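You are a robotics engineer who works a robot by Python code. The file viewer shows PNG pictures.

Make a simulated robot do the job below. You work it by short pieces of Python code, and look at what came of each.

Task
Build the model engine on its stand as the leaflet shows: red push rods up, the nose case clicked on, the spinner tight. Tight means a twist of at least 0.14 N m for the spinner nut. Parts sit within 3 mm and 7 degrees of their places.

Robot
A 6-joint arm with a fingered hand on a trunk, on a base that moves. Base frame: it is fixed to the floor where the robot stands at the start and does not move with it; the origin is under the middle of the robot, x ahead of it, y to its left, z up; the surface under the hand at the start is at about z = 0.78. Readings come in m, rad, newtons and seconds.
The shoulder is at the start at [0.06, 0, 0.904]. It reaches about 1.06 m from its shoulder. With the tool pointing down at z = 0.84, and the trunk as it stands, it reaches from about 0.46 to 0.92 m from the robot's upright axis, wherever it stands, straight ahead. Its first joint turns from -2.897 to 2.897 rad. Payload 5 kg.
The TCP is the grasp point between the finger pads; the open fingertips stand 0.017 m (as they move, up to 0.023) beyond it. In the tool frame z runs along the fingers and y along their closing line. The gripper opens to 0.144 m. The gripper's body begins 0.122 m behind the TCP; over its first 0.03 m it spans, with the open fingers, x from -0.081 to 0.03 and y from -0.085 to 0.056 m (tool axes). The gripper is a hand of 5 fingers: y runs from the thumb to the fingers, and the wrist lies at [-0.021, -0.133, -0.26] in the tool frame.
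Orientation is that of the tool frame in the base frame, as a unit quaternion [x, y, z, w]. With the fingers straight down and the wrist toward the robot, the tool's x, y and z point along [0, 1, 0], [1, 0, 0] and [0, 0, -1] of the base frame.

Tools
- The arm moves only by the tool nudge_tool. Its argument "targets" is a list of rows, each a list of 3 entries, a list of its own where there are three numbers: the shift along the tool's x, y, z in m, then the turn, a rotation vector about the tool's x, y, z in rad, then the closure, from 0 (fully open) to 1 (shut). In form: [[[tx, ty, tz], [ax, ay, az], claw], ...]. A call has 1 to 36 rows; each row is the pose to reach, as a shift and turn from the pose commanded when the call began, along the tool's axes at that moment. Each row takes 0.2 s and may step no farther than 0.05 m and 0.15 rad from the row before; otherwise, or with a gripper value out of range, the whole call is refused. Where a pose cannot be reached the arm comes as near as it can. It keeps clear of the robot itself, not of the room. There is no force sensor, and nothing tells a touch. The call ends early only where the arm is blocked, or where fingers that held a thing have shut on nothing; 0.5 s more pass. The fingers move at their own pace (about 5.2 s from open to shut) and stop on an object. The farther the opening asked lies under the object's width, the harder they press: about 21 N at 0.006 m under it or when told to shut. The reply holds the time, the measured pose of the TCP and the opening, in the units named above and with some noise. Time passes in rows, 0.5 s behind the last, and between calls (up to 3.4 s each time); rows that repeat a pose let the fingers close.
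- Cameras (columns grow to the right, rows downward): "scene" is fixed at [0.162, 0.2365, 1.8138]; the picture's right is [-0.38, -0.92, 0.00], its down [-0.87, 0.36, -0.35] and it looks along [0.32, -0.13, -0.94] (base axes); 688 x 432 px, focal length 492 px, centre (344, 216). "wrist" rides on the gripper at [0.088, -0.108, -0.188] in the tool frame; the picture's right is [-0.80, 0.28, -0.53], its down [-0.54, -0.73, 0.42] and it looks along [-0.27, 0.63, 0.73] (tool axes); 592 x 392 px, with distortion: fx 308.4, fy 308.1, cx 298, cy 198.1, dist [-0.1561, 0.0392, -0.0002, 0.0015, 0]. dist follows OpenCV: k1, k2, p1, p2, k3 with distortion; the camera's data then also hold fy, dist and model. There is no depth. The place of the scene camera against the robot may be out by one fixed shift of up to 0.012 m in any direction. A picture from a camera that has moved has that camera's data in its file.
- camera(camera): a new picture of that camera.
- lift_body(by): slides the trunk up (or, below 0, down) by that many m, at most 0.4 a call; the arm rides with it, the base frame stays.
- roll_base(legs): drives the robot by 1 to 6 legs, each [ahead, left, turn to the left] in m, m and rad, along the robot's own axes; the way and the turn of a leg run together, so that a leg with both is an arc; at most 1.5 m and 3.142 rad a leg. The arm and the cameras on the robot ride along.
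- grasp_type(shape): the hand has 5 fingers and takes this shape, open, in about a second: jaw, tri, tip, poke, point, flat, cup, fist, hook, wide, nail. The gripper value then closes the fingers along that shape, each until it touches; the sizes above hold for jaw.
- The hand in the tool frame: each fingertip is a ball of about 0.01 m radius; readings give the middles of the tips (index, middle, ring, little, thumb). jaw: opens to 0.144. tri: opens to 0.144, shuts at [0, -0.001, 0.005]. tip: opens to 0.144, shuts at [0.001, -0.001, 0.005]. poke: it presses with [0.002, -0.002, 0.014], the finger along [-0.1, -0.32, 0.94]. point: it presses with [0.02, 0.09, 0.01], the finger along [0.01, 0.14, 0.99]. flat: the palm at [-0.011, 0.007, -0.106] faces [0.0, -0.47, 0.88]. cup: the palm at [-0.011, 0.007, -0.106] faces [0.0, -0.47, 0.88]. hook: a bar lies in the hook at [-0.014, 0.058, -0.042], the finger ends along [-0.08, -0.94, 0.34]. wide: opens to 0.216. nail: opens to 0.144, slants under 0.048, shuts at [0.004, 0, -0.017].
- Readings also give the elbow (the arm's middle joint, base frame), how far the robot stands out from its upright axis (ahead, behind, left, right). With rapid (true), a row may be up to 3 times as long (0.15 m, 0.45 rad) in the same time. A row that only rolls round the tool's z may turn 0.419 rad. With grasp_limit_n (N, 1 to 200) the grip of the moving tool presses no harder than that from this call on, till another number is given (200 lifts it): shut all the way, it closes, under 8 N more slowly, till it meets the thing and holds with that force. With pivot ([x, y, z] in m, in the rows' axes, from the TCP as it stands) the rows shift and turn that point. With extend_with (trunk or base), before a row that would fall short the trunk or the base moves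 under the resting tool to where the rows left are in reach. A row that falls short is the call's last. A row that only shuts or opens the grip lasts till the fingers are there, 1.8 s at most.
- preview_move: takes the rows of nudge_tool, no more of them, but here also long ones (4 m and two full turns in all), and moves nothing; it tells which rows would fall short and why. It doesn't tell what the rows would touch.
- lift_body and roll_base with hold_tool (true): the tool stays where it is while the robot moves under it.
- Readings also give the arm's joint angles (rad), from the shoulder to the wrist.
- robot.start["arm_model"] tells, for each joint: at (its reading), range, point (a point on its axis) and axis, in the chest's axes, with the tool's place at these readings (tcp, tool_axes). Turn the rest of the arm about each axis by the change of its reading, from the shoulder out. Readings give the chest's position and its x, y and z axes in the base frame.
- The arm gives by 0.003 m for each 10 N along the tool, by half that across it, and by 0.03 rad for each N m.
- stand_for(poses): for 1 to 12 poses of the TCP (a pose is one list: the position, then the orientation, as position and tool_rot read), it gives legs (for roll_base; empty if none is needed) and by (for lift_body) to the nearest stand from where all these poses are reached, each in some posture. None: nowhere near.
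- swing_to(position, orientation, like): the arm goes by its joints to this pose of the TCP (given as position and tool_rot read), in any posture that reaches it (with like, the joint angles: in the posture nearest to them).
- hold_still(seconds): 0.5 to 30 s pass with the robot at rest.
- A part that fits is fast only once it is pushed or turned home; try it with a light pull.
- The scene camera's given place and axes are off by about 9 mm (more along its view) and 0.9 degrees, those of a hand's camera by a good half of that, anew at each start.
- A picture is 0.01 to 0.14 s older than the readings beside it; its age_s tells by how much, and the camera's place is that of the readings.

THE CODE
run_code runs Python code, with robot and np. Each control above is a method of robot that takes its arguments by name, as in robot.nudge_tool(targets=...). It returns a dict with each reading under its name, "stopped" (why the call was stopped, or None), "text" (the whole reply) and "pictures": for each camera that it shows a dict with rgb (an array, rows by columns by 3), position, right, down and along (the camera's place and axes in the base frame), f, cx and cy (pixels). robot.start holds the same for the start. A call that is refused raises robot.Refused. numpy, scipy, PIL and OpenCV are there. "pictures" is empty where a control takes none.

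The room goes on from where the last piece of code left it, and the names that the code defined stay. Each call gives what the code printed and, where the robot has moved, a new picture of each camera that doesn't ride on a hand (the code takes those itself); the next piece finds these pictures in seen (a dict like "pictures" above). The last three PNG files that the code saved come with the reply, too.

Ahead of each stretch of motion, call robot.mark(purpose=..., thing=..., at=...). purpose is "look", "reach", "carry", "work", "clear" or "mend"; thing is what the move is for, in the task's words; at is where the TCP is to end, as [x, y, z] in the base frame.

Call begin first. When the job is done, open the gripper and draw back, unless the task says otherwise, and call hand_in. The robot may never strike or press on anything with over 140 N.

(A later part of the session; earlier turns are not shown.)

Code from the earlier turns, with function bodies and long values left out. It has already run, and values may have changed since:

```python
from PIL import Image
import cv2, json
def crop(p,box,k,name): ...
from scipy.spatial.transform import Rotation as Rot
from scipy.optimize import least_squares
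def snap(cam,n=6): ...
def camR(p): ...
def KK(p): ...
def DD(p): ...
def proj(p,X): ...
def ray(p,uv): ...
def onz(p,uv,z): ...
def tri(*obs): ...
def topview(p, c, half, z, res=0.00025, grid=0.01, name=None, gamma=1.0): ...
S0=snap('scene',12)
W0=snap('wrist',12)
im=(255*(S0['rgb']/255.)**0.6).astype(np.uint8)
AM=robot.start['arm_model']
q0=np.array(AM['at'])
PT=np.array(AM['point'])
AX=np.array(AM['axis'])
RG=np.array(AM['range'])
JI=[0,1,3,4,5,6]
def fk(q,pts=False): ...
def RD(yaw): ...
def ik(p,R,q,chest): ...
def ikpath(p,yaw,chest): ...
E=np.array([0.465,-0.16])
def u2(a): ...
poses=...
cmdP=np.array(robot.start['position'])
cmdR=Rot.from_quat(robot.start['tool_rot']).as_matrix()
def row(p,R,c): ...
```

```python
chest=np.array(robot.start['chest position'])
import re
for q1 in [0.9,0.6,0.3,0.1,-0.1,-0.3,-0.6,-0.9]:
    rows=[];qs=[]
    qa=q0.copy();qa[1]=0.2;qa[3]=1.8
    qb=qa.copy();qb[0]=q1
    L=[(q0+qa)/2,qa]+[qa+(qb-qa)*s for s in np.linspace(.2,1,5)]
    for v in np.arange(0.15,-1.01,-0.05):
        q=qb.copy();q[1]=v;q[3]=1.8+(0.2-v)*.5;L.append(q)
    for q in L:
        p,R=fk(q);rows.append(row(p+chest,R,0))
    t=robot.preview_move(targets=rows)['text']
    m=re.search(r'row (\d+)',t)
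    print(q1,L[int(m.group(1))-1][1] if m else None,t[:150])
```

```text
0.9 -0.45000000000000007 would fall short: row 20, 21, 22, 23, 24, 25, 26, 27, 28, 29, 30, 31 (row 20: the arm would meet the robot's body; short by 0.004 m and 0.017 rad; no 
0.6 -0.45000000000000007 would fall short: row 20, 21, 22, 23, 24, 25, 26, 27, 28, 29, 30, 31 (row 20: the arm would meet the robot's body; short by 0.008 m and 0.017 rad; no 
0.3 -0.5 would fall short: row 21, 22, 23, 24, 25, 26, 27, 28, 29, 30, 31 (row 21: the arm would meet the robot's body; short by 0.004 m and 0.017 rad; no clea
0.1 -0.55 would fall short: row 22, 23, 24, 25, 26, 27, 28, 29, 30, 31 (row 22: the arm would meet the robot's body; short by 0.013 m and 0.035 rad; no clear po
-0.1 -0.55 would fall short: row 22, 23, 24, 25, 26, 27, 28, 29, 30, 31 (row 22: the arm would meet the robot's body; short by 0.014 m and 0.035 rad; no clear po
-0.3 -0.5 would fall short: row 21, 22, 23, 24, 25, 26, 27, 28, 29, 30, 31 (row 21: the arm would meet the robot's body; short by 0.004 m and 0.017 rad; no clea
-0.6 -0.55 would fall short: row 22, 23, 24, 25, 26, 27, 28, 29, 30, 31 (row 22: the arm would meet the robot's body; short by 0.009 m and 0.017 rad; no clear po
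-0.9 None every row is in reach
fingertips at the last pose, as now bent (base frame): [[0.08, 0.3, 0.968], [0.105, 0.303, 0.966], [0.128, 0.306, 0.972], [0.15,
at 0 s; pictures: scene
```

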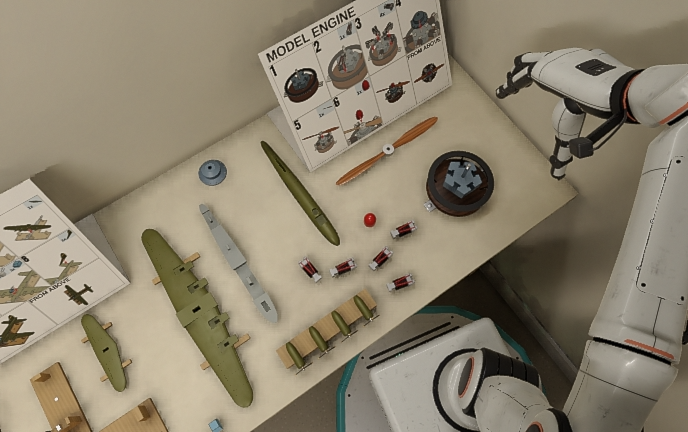

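```python
use=[(n,p,y) for n,p,y in poses if (n,y) not in [('slot48',138)]]
for ch in [(-.17,0.08,.904),(-.18,0.12,.88)]:
    print(ch)
    for n,p,y in use:
        q,e=ikpath(p,y,np.array(ch));q2,e2=ik(np.array(p)+[0,0,.1],RD(y),q,np.array(ch));print('  ',n,y,np.round(q,2),round(e,4),np.round(q2,2),round(e2,4))
P=lambda p,y:list(map(float,p))+list(map(float,Rot.from_matrix(RD(y)).as_quat()))
print(robot.stand_for(poses=[P([.32,.045,.795],0),P([.3,.045,1.0],0),P([.3,.3,1.0],20),P([.3,-.2,1.0],-20),P([.3,.3,.8],20),P([.3,-.2,.8],-20),P([.715,.335,.85],20)])['text'])
```

```text
(-0.17, 0.08, 0.904)
   C1 2 [ 0.28  0.04  0.    2.13  0.4   0.45 -0.85] 0.0 [ 0.28 -0.07  0.    1.99  0.14  0.72 -0.71] 0.0
   C2 22 [ 0.23 -0.02  0.    2.2   0.59  0.62 -1.35] 0.0 [ 0.23 -0.13  0.    2.06  0.31  0.86 -1.16] 0.0
   C3 0 [ 0.19 -0.27  0.    2.45  0.23  0.4  -0.57] 0.0 [ 0.19 -0.39  0.    2.28  0.    0.73 -0.49] 0.0
   C4 4 [-0.09 -0.06  0.    2.25 -0.13  0.36 -0.03] 0.0 [-0.09 -0.18  0.    2.1  -0.2   0.67 -0.13] 0.0
   C5 -73 [-0.49  0.35  0.    1.74 -1.11  1.51  1.6 ] 0.0 [-0.49  0.26  0.    1.6  -1.18  1.75  1.36] 0.0
   C5b 107 [-0.02  0.5   0.    1.52  0.14  1.65 -2.55] 0.0 [-0.02  0.42  0.    1.38  0.01  1.88 -2.53] 0.0
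   nose 20 [-0.26  1.01  0.    0.66 -0.19  0.97 -0.38] 0.0 [-0.26  1.12  0.    0.21 -0.33  1.37 -0.48] 0.0054
   prop 12 [ 0.3   0.6   0.    1.35  0.3   0.78 -1.03] 0.0 [ 0.3   0.55  0.    1.2   0.13  1.01 -0.96] 0.0
   spin 0 [ 0.11  0.13  0.    2.02  0.1   0.4  -0.38] 0.0 [ 0.11  0.03  0.    1.88 -0.05  0.68 -0.37] 0.0
   slot-96 -6 [ 0.6   0.29  0.    1.72  0.33  0.71 -1.03] 0.0 [ 0.6   0.22  0.    1.55  0.15  0.96 -0.94] 0.0
   slot-168 -78 [ 0.25  0.2   0.    1.83 -1.03  1.09  1.21] 0.0 [ 0.25  0.13  0.    1.67 -1.01  1.31  0.96] 0.0
   slot-24 66 [ 0.59  0.85  0.    0.84  0.02  1.91 -2.4 ] 0.0 [ 0.59  0.93  0.    0.46 -0.18  2.29 -2.43] 0.0
   slot120 -150 [ 0.17  0.69  0.    1.11 -1.27  2.33  1.58] 0.0 [ 0.17  0.69  0.    0.88 -1.74  2.86  1.04] 0.0
   slot120 30 [ 0.56  0.29  0.    1.72  0.42  1.1  -1.77] 0.0 [ 0.56  0.23  0.    1.55  0.26  1.32 -1.67] 0.0
   slot48 -42 [ 0.26  0.25  0.    1.77 -0.69  0.69  0.65] 0.0 [ 0.26  0.18  0.    1.6  -0.64  0.94  0.42] 0.0
(-0.18, 0.12, 0.88)
   C1 2 [ 0.37  0.07  0.    2.04  0.38  0.56 -0.94] 0.0 [ 0.37 -0.02  0.    1.88  0.15  0.82 -0.83] 0.0
   C2 22 [ 0.32 -0.    0.    2.11  0.53  0.74 -1.4 ] 0.0 [ 0.32 -0.09  0.    1.96  0.29  0.98 -1.25] 0.0
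   C3 0 [ 0.3  -0.25  0.    2.36  0.3   0.51 -0.77] 0.0 [ 0.3  -0.35  0.    2.19  0.07  0.81 -0.68] 0.0
   C4 4 [ 0.01 -0.07  0.    2.19  0.02  0.44 -0.31] 0.0 [ 0.01 -0.17  0.    2.03 -0.11  0.74 -0.33] 0.0
   C5 -73 [-0.41  0.3   0.    1.74 -1.11  1.5   1.52] 0.0 [-0.41  0.23  0.    1.59 -1.18  1.74  1.28] 0.0
   C5b 107 [ 0.05  0.5   0.    1.45  0.06  1.76 -2.62] 0.0 [ 0.05  0.45  0.    1.28 -0.07  2.02 -2.62] 0.0
   nose 20 [-0.21  1.02  0.    0.59 -0.17  1.06 -0.47] 0.0 [-0.21  1.1   0.    0.21 -0.3   1.39 -0.54] 0.0116
   prop 12 [ 0.36  0.66  0.    1.21  0.25  0.9  -1.07] 0.0 [ 0.36  0.62  0.    1.02  0.09  1.14 -1.02] 0.0
   spin 0 [ 0.2   0.15  0.    1.94  0.16  0.5  -0.55] 0.0 [ 0.2   0.06  0.    1.79 -0.01  0.77 -0.51] 0.0
   slot-96 -6 [ 0.65  0.35  0.    1.57  0.28  0.83 -1.05] 0.0 [ 0.65  0.31  0.    1.38  0.11  1.08 -0.99] 0.0
   slot-168 -78 [ 0.32  0.23  0.    1.73 -0.99  1.1   1.09] 0.0 [ 0.32  0.18  0.    1.54 -0.98  1.33  0.85] 0.0
   slot-24 66 [ 0.63  1.1   0.    0.35 -0.16  2.25 -2.47] 0.0 [ 0.63  1.05  0.    0.21 -0.25  2.44 -2.49] 0.0243
   slot120 -150 [ 0.22  0.75  0.    0.95 -1.4   2.45  1.4 ] 0.0 [ 0.22  0.71  0.    0.78 -1.79  2.86  0.95] 0.0127
   slot120 30 [ 0.62  0.35  0.    1.57  0.35  1.22 -1.78] 0.0 [ 0.62  0.31  0.    1.38  0.21  1.44 -1.7 ] 0.0
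   slot48 -42 [ 0.32  0.28  0.    1.66 -0.61  0.74  0.49] 0.0 [ 0.32  0.24  0.    1.48 -0.59  0.99  0.29] 0.0
legs: [[-0.15, 0.15, 0.0]]
by: 0.0
at 0 s; pictures: scene
```

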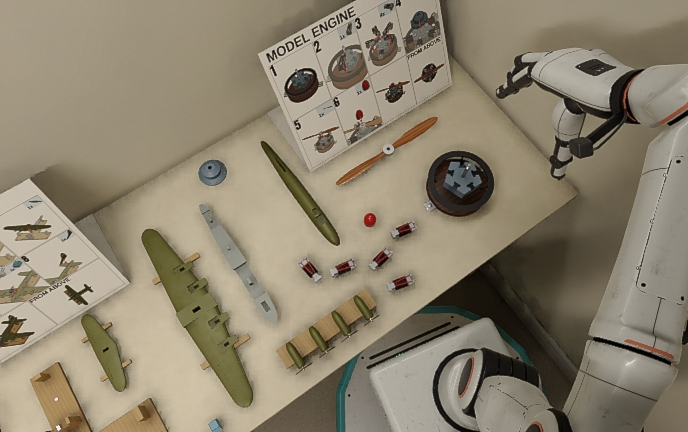

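```python
def snap(cam,n=6):
    rs=[robot.camera(camera=cam) for i in range(n)]
    ps=[r['pictures'][cam] for r in rs]
    p=dict(ps[-1]); p['flt']=np.mean([q['rgb'].astype(np.float32) for q in ps],0); p['rgb']=np.clip(p['flt']+.5,0,255).astype(np.uint8)
    for k in ['position','right','down','along']: p[k]=np.mean([q[k] for q in ps],0)
    p['sd']=np.std([q['position'] for q in ps],0)
    if 'position' in rs[0]:
        p['tp']=np.mean([r['position'] for r in rs],0);p['tR']=Rot.from_quat([r['tool_rot'] for r in rs]).mean().as_matrix()
        p['tsd']=np.std([r['position'] for r in rs],0)
        p['r']={k:v for k,v in rs[-1].items() if k!='pictures'}
    return p
r=robot.camera(camera='wrist');print(r.keys(),r['text'])
W0=snap('wrist',12);S0=snap('scene',12);print(W0['sd'],W0.get('tsd'),W0.get('tp'))
robot.mark(purpose='reach',thing='first cylinder',at=[0.42,-0.01,0.795])
r=robot.roll_base(legs=[[-0.16,0.04,0]]);print(r['text'])
r=robot.grasp_type(shape='tip');print(r['text'])
W1=snap('wrist',12);print(W1['sd'],W1.get('tsd'),W1.get('tp'),W1['position'])
crop(W1,(0,0,592,392),2,'c.png')
```

```text
dict_keys(['stopped', 'text', 'taken', 'pictures']) taken
[0. 0. 0.] None None
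time_s: 1.7
position: [0.2546, -0.1483, 1.1078]
tool_rot: [0.707, 0.707, 0.0, 0.0]
gripper_width: 0.1438
shape: jaw
fingertips: [[0.0087, 0.0808, 0.0042], [-0.0159, 0.082, 0.0058], [-0.0393, 0.0825, -0.0005], [-0.0609, 0.0801, -0.027], [-0.0003, -0.0831, 0.0028]]
joint angles: [0.764, -0.363, 0.0, 1.733, -0.007, 1.548, -1.236]
elbow: [-0.1651, 0.1007, 1.2504]
trunk travel left (down, up): [-0.313, 0.277]
robot x, y, heading: [-0.1598, 0.0399, -0.002]
stands out: [0.522, 0.319, 0.319, 0.319]
chest position: [-0.1606, 0.0404, 0.9033]
chest axes: [[1.0, 0.0, -0.0001], [0.0, 1.0, -0.0001], [0.0001, 0.0001, 1.0]]
time_s: 2.6
position: [0.2543, -0.1483, 1.1079]
tool_rot: [0.708, 0.706, -0.001, 0.001]
gripper_width: 0.1401
shape: tip
fingertips: [[0.0009, 0.0763, 0.0066], [-0.0133, -0.0047, -0.0647], [-0.0361, -0.0119, -0.0733], [-0.0526, -0.0137, -0.0796], [-0.0003, -0.0831, 0.0028]]
joint angles: [0.764, -0.363, 0.0, 1.733, -0.009, 1.546, -1.234]
elbow: [-0.1662, 0.0996, 1.2498]
trunk travel left (down, up): [-0.313, 0.277]
robot x, y, heading: [-0.1599, 0.04, -0.002]
stands out: [0.503, 0.319, 0.319, 0.319]
chest position: [-0.1608, 0.0405, 0.9033]
chest axes: [[1.0, 0.0, -0.0001], [0.0, 1.0, -0.0001], [0.0001, 0.0001, 1.0]]
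[0. 0. 0.] None None [ 0.1452 -0.0604  1.2964]
at 3 s; pictures: scene, c.png
```

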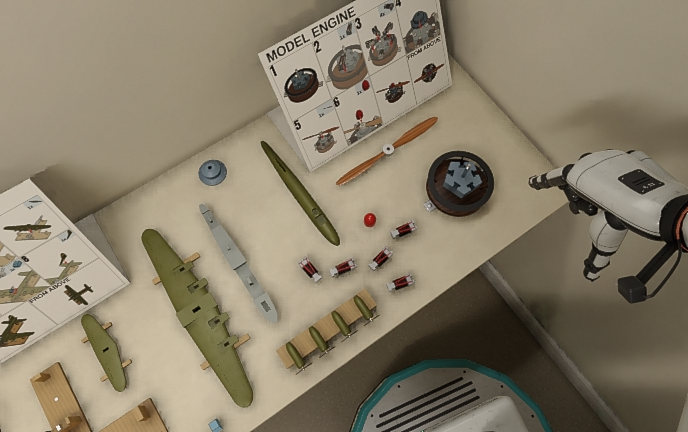

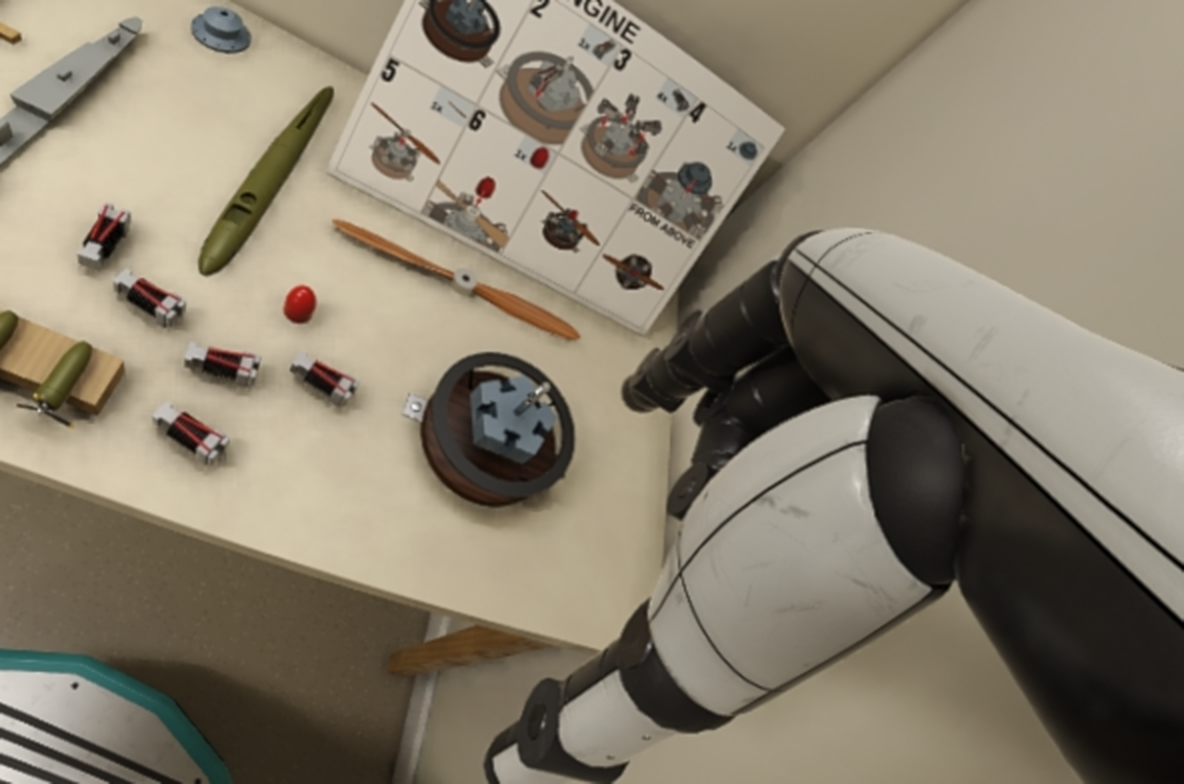

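```python
from scipy.spatial.transform import Slerp
from scipy.interpolate import PchipInterpolator
cmdP=np.array([0.2544,-0.1485,1.108]);cmdR=RD(0);cmdC=0.0;cmdY=0.0
last=r;LOG=[]
W1['r']={k:v for k,v in r.items() if k!='pictures'};W0['r']={k:v for k,v in robot.start.items() if k!='pictures'}
S1=snap('scene',8);S1['r']=W1['r'];S0['r']=W0['r']
def yawof(R): return np.degrees(np.arctan2(R[1,1],R[0,1]))
def plan(wps,v=0.035,w=0.13,c=None,n=None,cfrac=(0,1)):
    # wps: list of (p,yaw[,tilt rotvec in tool axes]); smooth path, eased at both ends
    t0=Rot.from_matrix(RD(cmdY).T@cmdR).as_rotvec()
    K=np.array([np.r_[cmdP,np.radians(cmdY),t0]]+[np.r_[x[0],np.radians(x[1]),x[2] if len(x)>2 else np.zeros(3)] for x in wps])
    d=np.diff(K,axis=0);L=np.maximum(np.maximum(np.linalg.norm(d[:,:3],axis=1)/v,np.linalg.norm(d[:,3:],axis=1)/w),1e-3)
    s=np.r_[0,np.cumsum(L)];f=PchipInterpolator(s,K,axis=0)
    N=n or max(1,int(np.ceil(s[-1]*1.1)))
    while True:
        u=np.arange(1,N+1)/N;u=u-0.35*np.sin(2*np.pi*u)/(2*np.pi)*(N>3) -0.25*np.sin(4*np.pi*u)/(4*np.pi)*(N>3)
        Z=f(u*s[-1]);dd=np.diff(np.vstack([K[0],Z]),axis=0)
        if np.linalg.norm(dd[:,:3],axis=1).max()<0.049 and np.linalg.norm(dd[:,3:],axis=1).max()<0.147: break
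        N+=1
    c=cmdC if c is None else c
    cs=cmdC+(c-cmdC)*np.clip((np.arange(1,N+1)/N-cfrac[0])/(cfrac[1]-cfrac[0]),0,1)
    return [(z[:3],np.degrees(z[3]),z[4:],cc) for z,cc in zip(Z,cs)]
def RT(y,t): return RD(y)@Rot.from_rotvec(t).as_matrix()
def run(pl,check=True,quiet=False,**kw):
    global cmdP,cmdR,cmdC,cmdY,last
    for i in range(0,len(pl),36):
        ch=pl[i:i+36];rows=[row(p,RT(y,t),c) for p,y,t,c in ch]
        if check:
            tx=robot.preview_move(targets=rows)['text']
            if not tx.startswith('every row'): raise RuntimeError(tx)
        r=robot.nudge_tool(targets=rows,**kw)
        cmdP=np.array(ch[-1][0]);cmdY=ch[-1][1];cmdR=RT(ch[-1][1],ch[-1][2]);cmdC=ch[-1][3]
        last={k:v for k,v in r.items() if k!='pictures'};last['cmdP']=cmdP.copy();last['cmdR']=cmdR.copy();LOG.append(last)
        if r['stopped']: print('STOPPED',r['text']);return r
    Rm=Rot.from_quat(r['tool_rot']).as_matrix()
    if not quiet: print('t',r['time_s'],'pos',r['position'],'err mm',np.round((np.array(r['position'])-cmdP)*1e3,1),'rot err mrad',np.round(1e3*Rot.from_matrix(Rm@cmdR.T).as_rotvec(),1),'w',r['gripper_width'],'tips',r['fingertips'][0],r['fingertips'][4])
    return r
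def go(wps,v=0.035,w=0.13,c=None,n=None,cfrac=(0,1),**kw): return run(plan(wps,v,w,c,n,cfrac),**kw)
WS=[W0,W1];SS=[S0,S1]
def look(n=10):
    a=snap('wrist',n);b=snap('scene',6);a['r']=last;b['r']=last;WS.append(a);SS.append(b);print('view',len(WS)-1);return a,b
go([([0.418,-0.008,0.865],2)],c=0.66,v=0.025)
print(last['text'])
W,S=look();crop(W,(0,0,592,392),2,'c.png')
```

```text
t 6.1 pos [0.4185, -0.009, 0.8652] err mm [ 0.5 -1.   0.2] rot err mrad [-2.8 -0.   1.9] w 0.0516 tips [0.001, 0.0365, 0.0056] [0.0006, -0.0365, 0.0049]
time_s: 6.1
position: [0.4185, -0.009, 0.8652]
tool_rot: [0.694, 0.72, -0.001, 0.001]
gripper_width: 0.0516
shape: tip
fingertips: [[0.001, 0.0365, 0.0056], [-0.0127, -0.0048, -0.0673], [-0.0348, -0.0106, -0.0789], [-0.0514, -0.0119, -0.0875], [0.0006, -0.0365, 0.0049]]
joint angles: [0.194, -0.101, 0.0, 2.101, 0.12, 0.606, -0.581]
elbow: [-0.0953, 0.0406, 1.2598]
joints allow a turn about the tool's z of: [0.0, -1.92]
trunk travel left (down, up): [-0.313, 0.277]
robot x, y, heading: [-0.1599, 0.04, -0.002]
stands out: [0.648, 0.319, 0.319, 0.319]
chest position: [-0.1603, 0.0406, 0.9033]
chest axes: [[1.0, 0.0, -0.0006], [0.0, 1.0, -0.0003], [0.0006, 0.0003, 1.0]]
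view 2
at 6 s; pictures: scene, c.png
```

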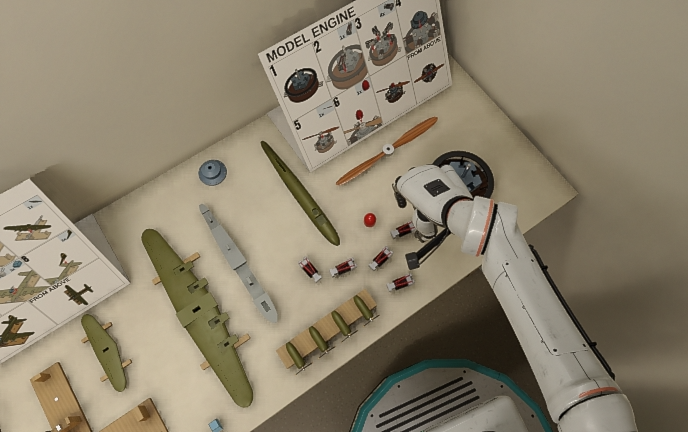

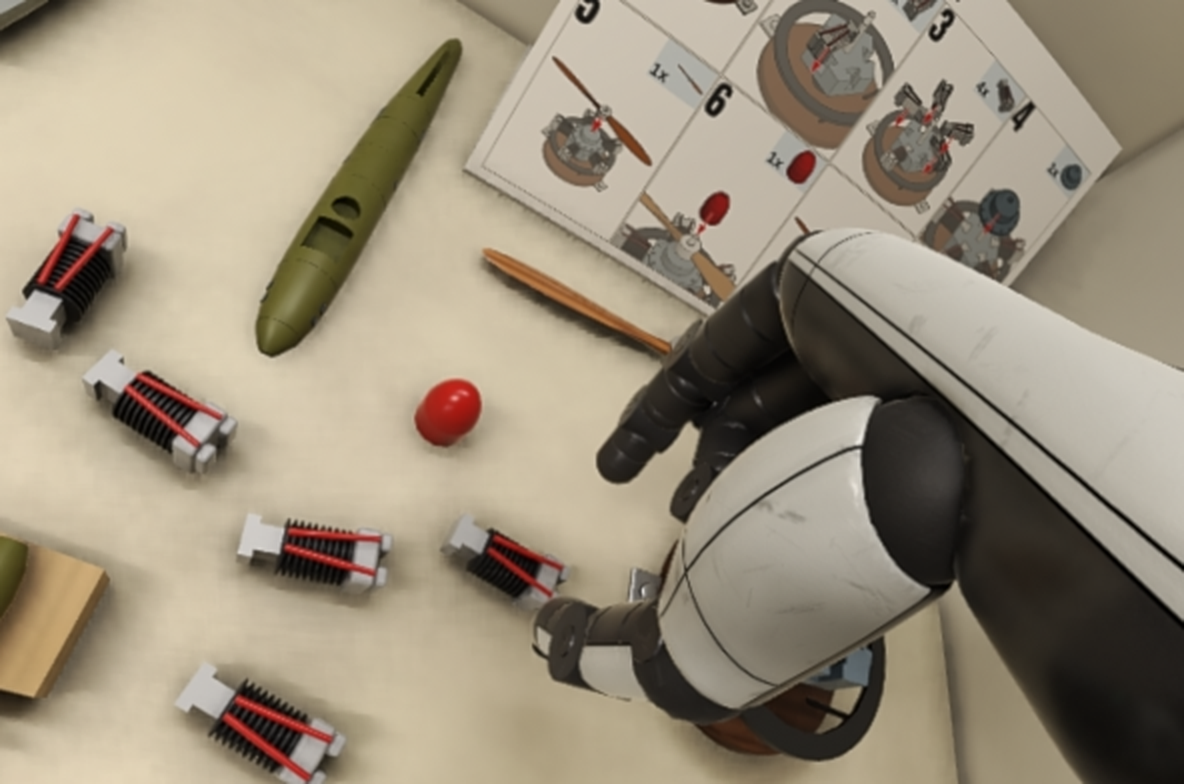

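```python
def zoom(p,box,k,name=None,gamma=0.7,tick=10,pts=None,lines=None,ret=False):
    x0,y0,x1,y1=box
    src=p['flt'] if 'flt' in p else p['rgb'].astype(np.float32)
    u=x0+np.arange(int((x1-x0)*k))/k;v=y0+np.arange(int((y1-y0)*k))/k
    U,V=np.meshgrid(u,v)
    im=cv2.remap(src,U.astype(np.float32),V.astype(np.float32),cv2.INTER_LANCZOS4)
    im=(255*(np.clip(im,0,255)/255.)**gamma).astype(np.uint8)
    for g in range(int(np.ceil(x0/tick))*tick,int(x1),tick):
        c=int((g-x0)*k);cv2.line(im,(c,0),(c,8),(0,0,255),1);cv2.putText(im,str(g),(c+2,18),0,0.35,(0,0,255),1)
    for g in range(int(np.ceil(y0/tick))*tick,int(y1),tick):
        c=int((g-y0)*k);cv2.line(im,(0,c),(8,c),(0,0,255),1);cv2.putText(im,str(g),(10,c+4),0,0.35,(0,0,255),1)
    if pts is not None:
        for q in proj(p,np.array(pts)).reshape(-1,3-1): cv2.circle(im,(int(round((q[0]-x0)*k)),int(round((q[1]-y0)*k))),2,(0,255,0),-1)
    if lines is not None:
        for L in lines:
            q=(proj(p,np.array(L))-[x0,y0])*k;cv2.polylines(im,[np.round(q*16).astype(np.int32)],False,(0,255,0),1,cv2.LINE_AA,4)
    if name: Image.fromarray(im).save(name)
    if ret: return im
zoom(W,(0,95,130,245),7,'a.png');zoom(W,(80,245,210,392),7,'b.png');zoom(W,(200,180,350,350),6,'c.png')
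```

```text
at 6 s; pictures: a.png, b.png, c.png
```

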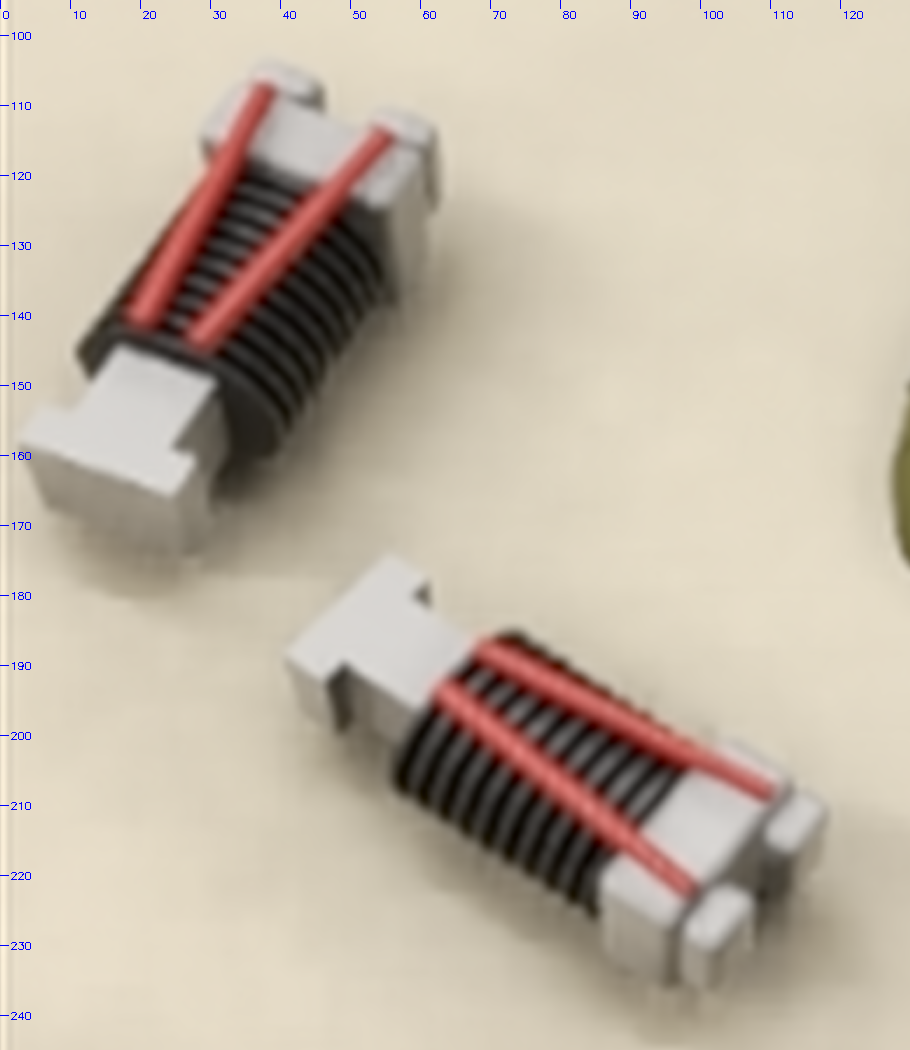

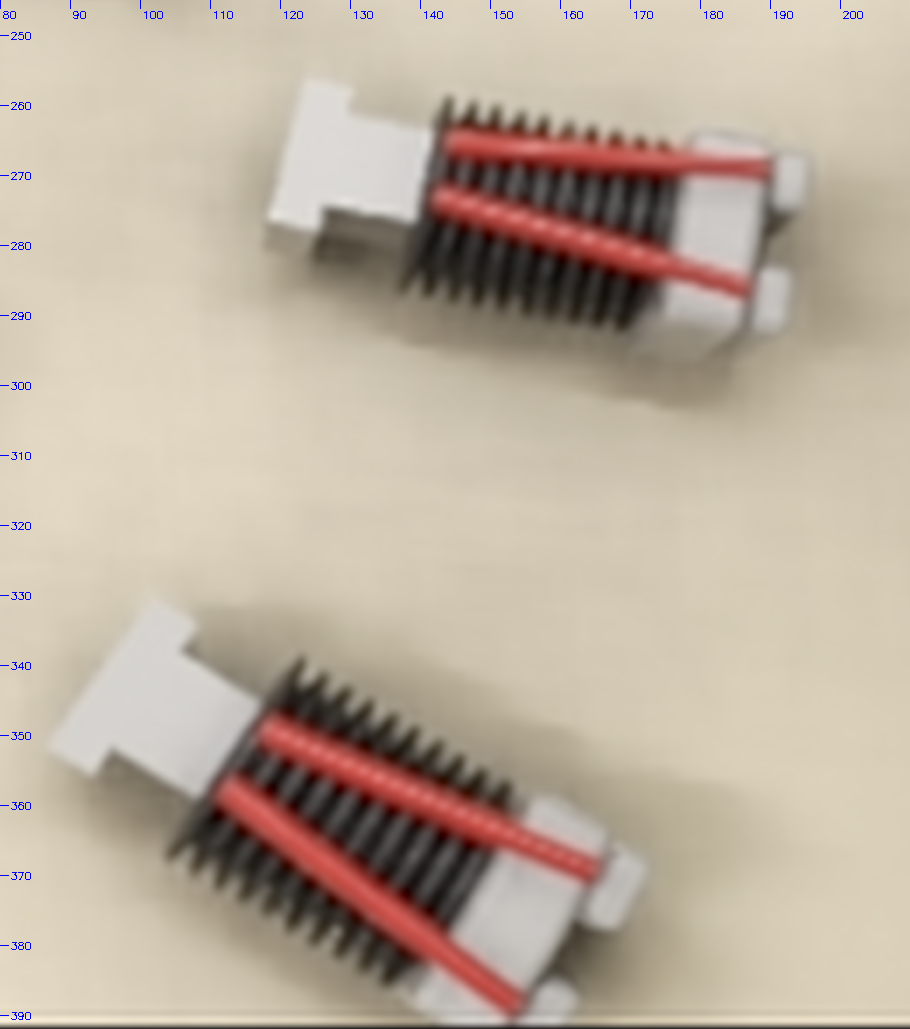

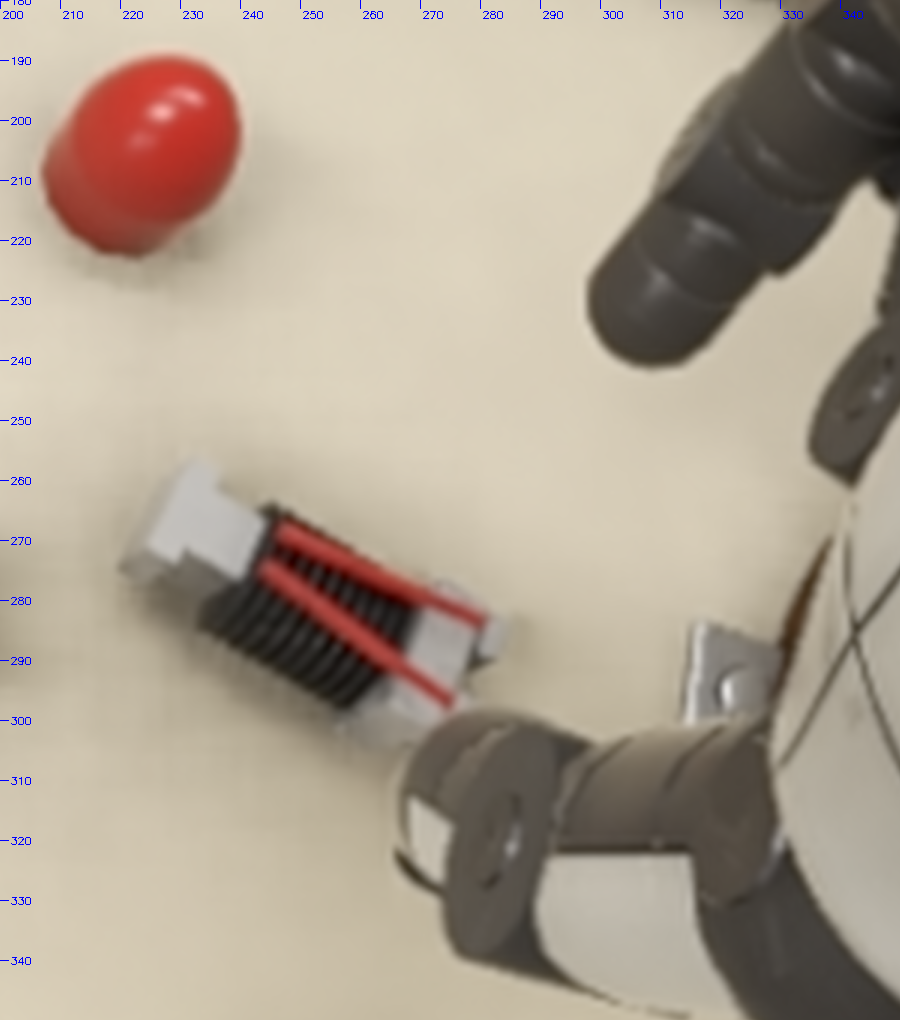

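```python
for W in WS:
    r=W['r'];Rt=Rot.from_quat(r['tool_rot']).as_matrix()
    Rc=r.get('cmdR',RD(0))
    print(Rt.T@(W['position']-r['position']),Rot.from_matrix(Rt.T@camR(W)).as_rotvec(),Rot.from_matrix(Rc.T@camR(W)).as_rotvec(), r['tool_rot'])
# leaflet corners
print(tri((W0,(96.5,117)),(W1,(163.8,86.3)),(WS[2],(232.5,84.5))))
print(tri((W0,(372,85.5)),(W1,(392,64.5)),(WS[2],(560.5,76))))
print(tri((W0,(291,204.5)),(W1,(323,167))))
print(tri((W0,(96,148.5)),(W1,(166,111)),(WS[2],(241.5,126))))
print(tri((W0,(69.3,203.8)),(W1,(149.5,151.3)),(WS[2],(223.7,205.5))))
zoom(W1,(20,90,200,240),6,'a.png');zoom(W1,(190,160,300,260),9,'b.png');zoom(WS[2],(340,300,460,392),8,'c.png')
```

```text
[ 0.0881 -0.1078 -0.1884] [-0.6117  0.8001  2.4834] [-0.6117  0.8001  2.4834] [0.707, 0.707, 0.0, 0.0]
[ 0.0871 -0.1093 -0.1887] [-0.6083  0.8043  2.4822] [-0.6132  0.8029  2.4834] [0.708, 0.706, -0.001, 0.001]
[ 0.0881 -0.1096 -0.1861] [-0.6114  0.802   2.4819] [-0.6137  0.8011  2.4788] [0.694, 0.72, -0.001, 0.001]
(array([0.6323, 0.1317, 0.7839]), [array([0.5, 0.5]), array([-0.4,  0.2]), array([ 0.2, -1.1])])
(array([ 0.8584, -0.2505,  1.044 ]), [array([-0.1,  0.4]), array([0.2, 0.7]), array([ 0.2, -1.6])])
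(array([ 0.7074, -0.2759,  0.796 ]), [array([0.3, 0.2]), array([-0.2, -0.2])])
(array([0.5755, 0.0889, 0.7881]), [array([0.2, 0.5]), array([-0.1,  0.1]), array([-0. , -0.9])])
(array([0.4668, 0.0559, 0.7957]), [array([-0.3,  0.4]), array([0. , 0.6]), array([ 0.4, -1.7])])
at 6 s; pictures: a.png, b.png, c.png
```

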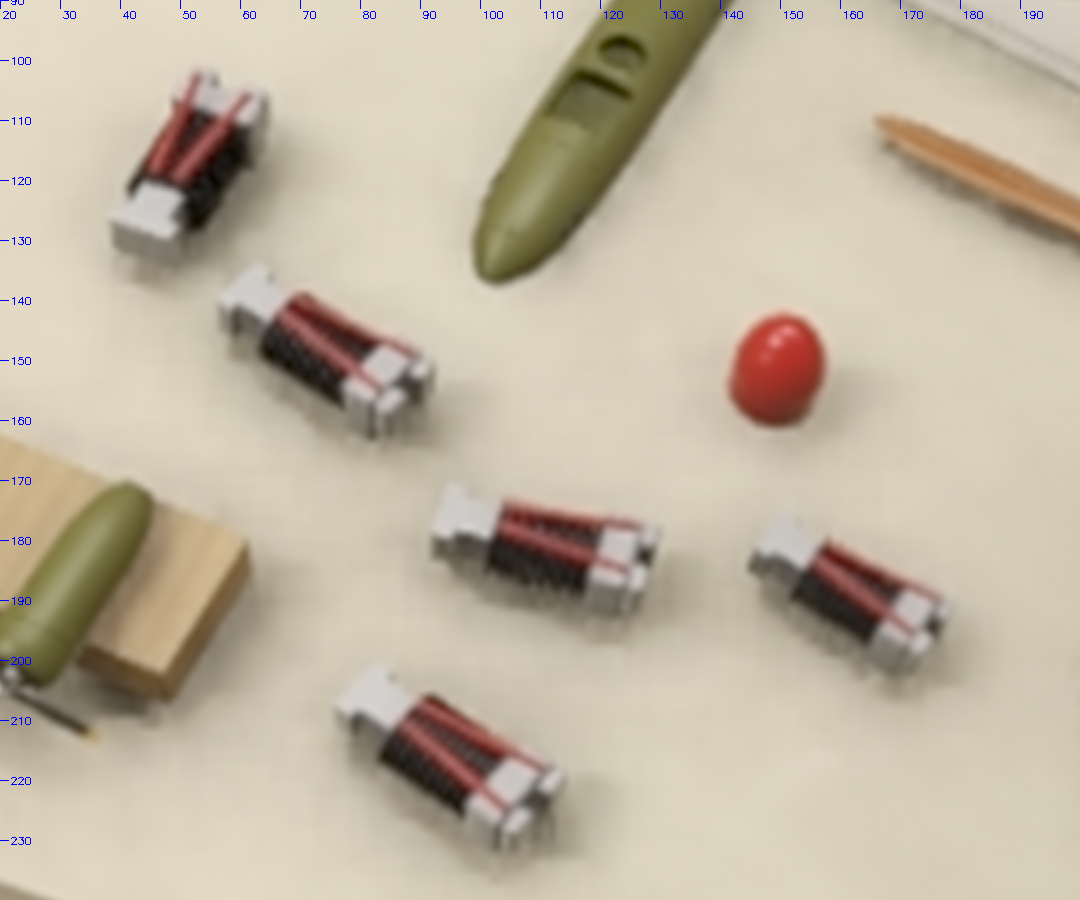

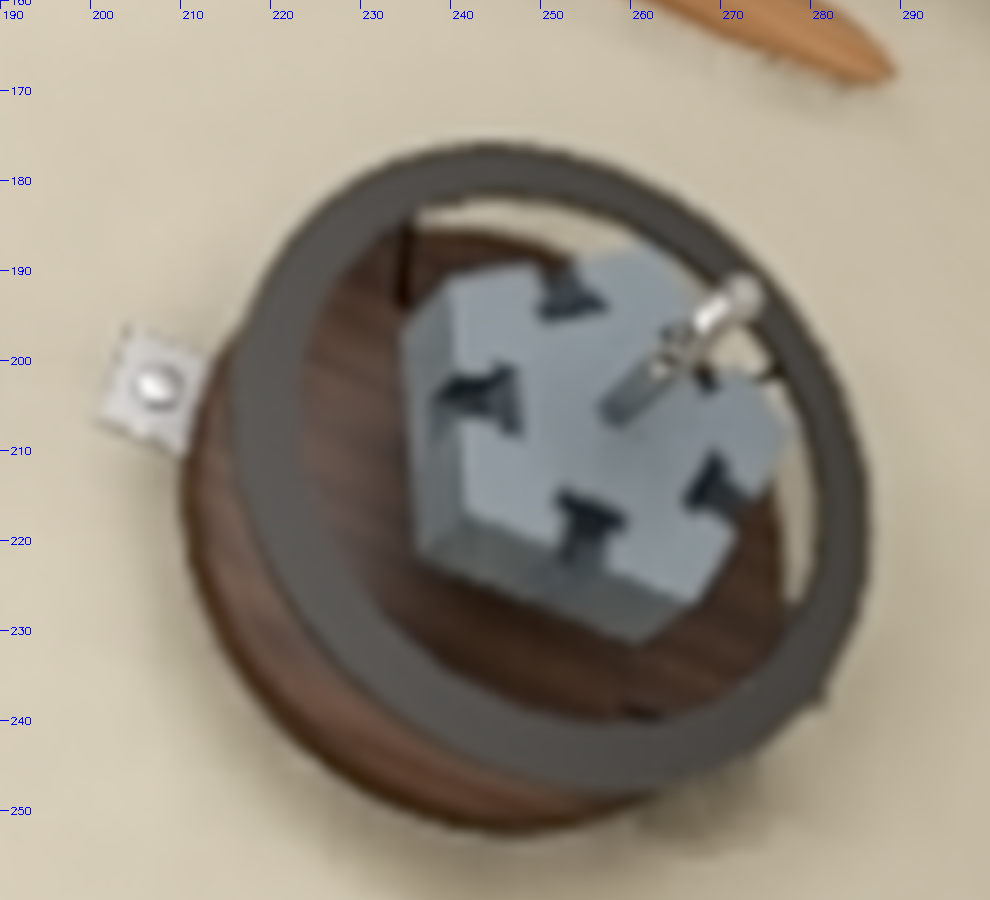

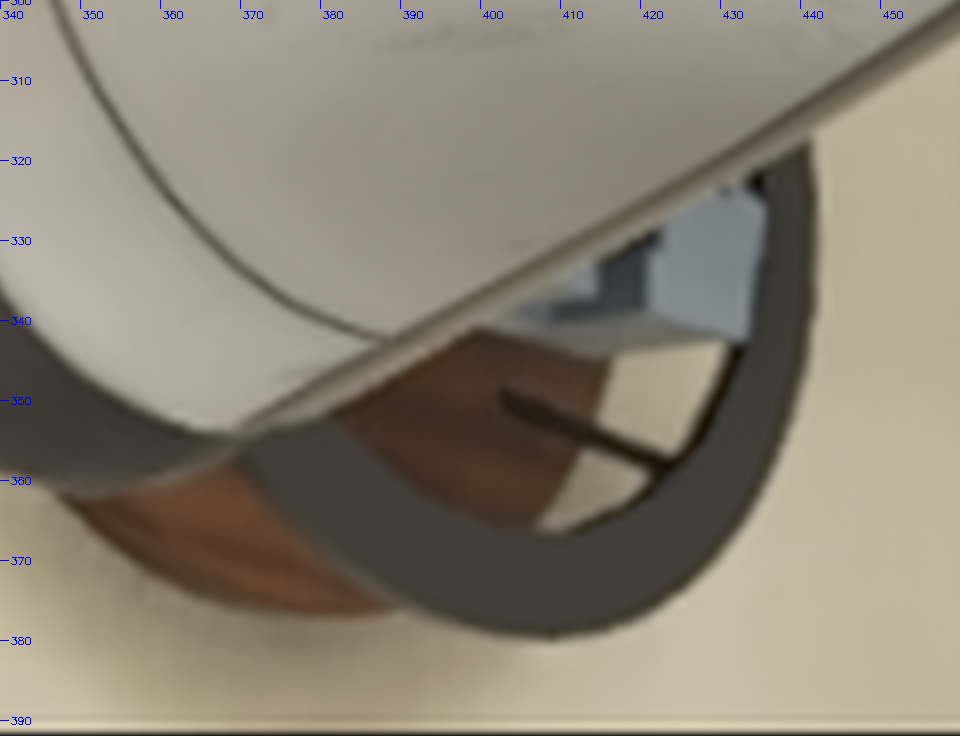

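```python
from scipy.ndimage import map_coordinates, gaussian_filter
A_=np.array([0.6323,0.1317,0.7839]);B_=np.array([0.7144,-0.280,0.785]);C_=np.array([0.8584,-0.2505,1.044])
e1=(B_-A_)/np.linalg.norm(B_-A_);e2=C_-B_;e2-=e1*(e1@e2);e2/=np.linalg.norm(e2)
LR=0.0005
def LX(c,r): return A_+np.multiply.outer(c*LR-0.01,e1)+np.multiply.outer(0.31-r*LR,e2)
def leaf(p):
    c,r=np.meshgrid(np.arange(880),np.arange(640));X=LX(c,r);uv=proj(p,X).astype(np.float32)
    Xc=(X-p['position'])@camR(p);ok=(Xc[...,2]>0)&(np.hypot(Xc[...,0],Xc[...,1])<1.5*Xc[...,2])
    uv[~ok]=-100
    return cv2.remap(p['flt'],uv[...,0],uv[...,1],cv2.INTER_CUBIC)
Lref=leaf(W0);Image.fromarray(np.clip(np.vstack([Lref,leaf(WS[2])]),0,255).astype(np.uint8)).save('a.png')
g=lambda im:gaussian_filter(im.mean(2),2.0).astype(np.float32)
Gref=g(Lref);mask=cv2.erode((Lref.sum(2)>1).astype(np.uint8),np.ones((61,61)));mask[:45]=0;mask[-45:]=0;mask[:,:45]=0;mask[:,-45:]=0
FT=cv2.goodFeaturesToTrack(Gref,30,0.02,55,mask=mask,blockSize=15).reshape(-1,2).astype(int)
def leafmatch(p,sr=14,thr=0.93):
    G=cv2.copyMakeBorder(g(leaf(p)),80,80,80,80,0);out={};h=26
    for i,(c,r) in enumerate(FT):
        T=Gref[r-h:r+h+1,c-h:c+h+1];I=G[80+r-h-sr:80+r+h+sr+1,80+c-h-sr:80+c+h+sr+1]
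        if I.std()<1: continue
        M=cv2.matchTemplate(I,T,cv2.TM_CCOEFF_NORMED);a,b=np.unravel_index(M.argmax(),M.shape)
        if M.max()<thr or min(a,b)==0 or max(a,b)==2*sr: continue
        da=.5*(M[a-1,b]-M[a+1,b])/(M[a-1,b]-2*M[a,b]+M[a+1,b]);db=.5*(M[a,b-1]-M[a,b+1])/(M[a,b-1]-2*M[a,b]+M[a,b+1])
        out[i]=proj(p,LX(np.array(c+b+db-sr),np.array(r+a+da-sr)))
    return out
for W in WS: W['lm']=leafmatch(W);print(len(W['lm']))
S0['lm']=leafmatch(S0,50,0.9);print(len(S0['lm']),len(FT))
W=WS[2]
for nm,pts in [('C1',[(232.7,256),(222.6,271)]),('C2',[(123.7,256),(118.3,276.3)]),('C3',[(101.7,330),(86.7,351.7)]),('C4',[(56,174),(40.7,188.7)]),('C5',[(2.5,157.7),(24.7,165.7)])]:
    a,b=[onz(W,q,0.797) for q in pts];d=a-b;print(nm,(a+b)/2,np.linalg.norm(d),np.degrees(np.arctan2(d[1],d[0]))-90)
topview(W,(0.35,0.06),0.065,0.797,0.00013,0.01,'b.png',0.7)
```

```text
30
27
16
29 30
C1 [0.4165 0.0252 0.797 ] 0.017288439890986176 -95.49158670007532
C2 [0.367  0.0974 0.797 ] 0.016146764084729648 -69.14214357673043
C3 [0.3137 0.0827 0.797 ] 0.016415413680054978 -91.04056569915717
C4 [0.3903 0.1818 0.797 ] 0.01645030556992644 -88.36657856721666
C5 [0.3874 0.2111 0.797 ] 0.016208001811410654 16.338643985801966
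at 6 s; pictures: a.png, b.png
```

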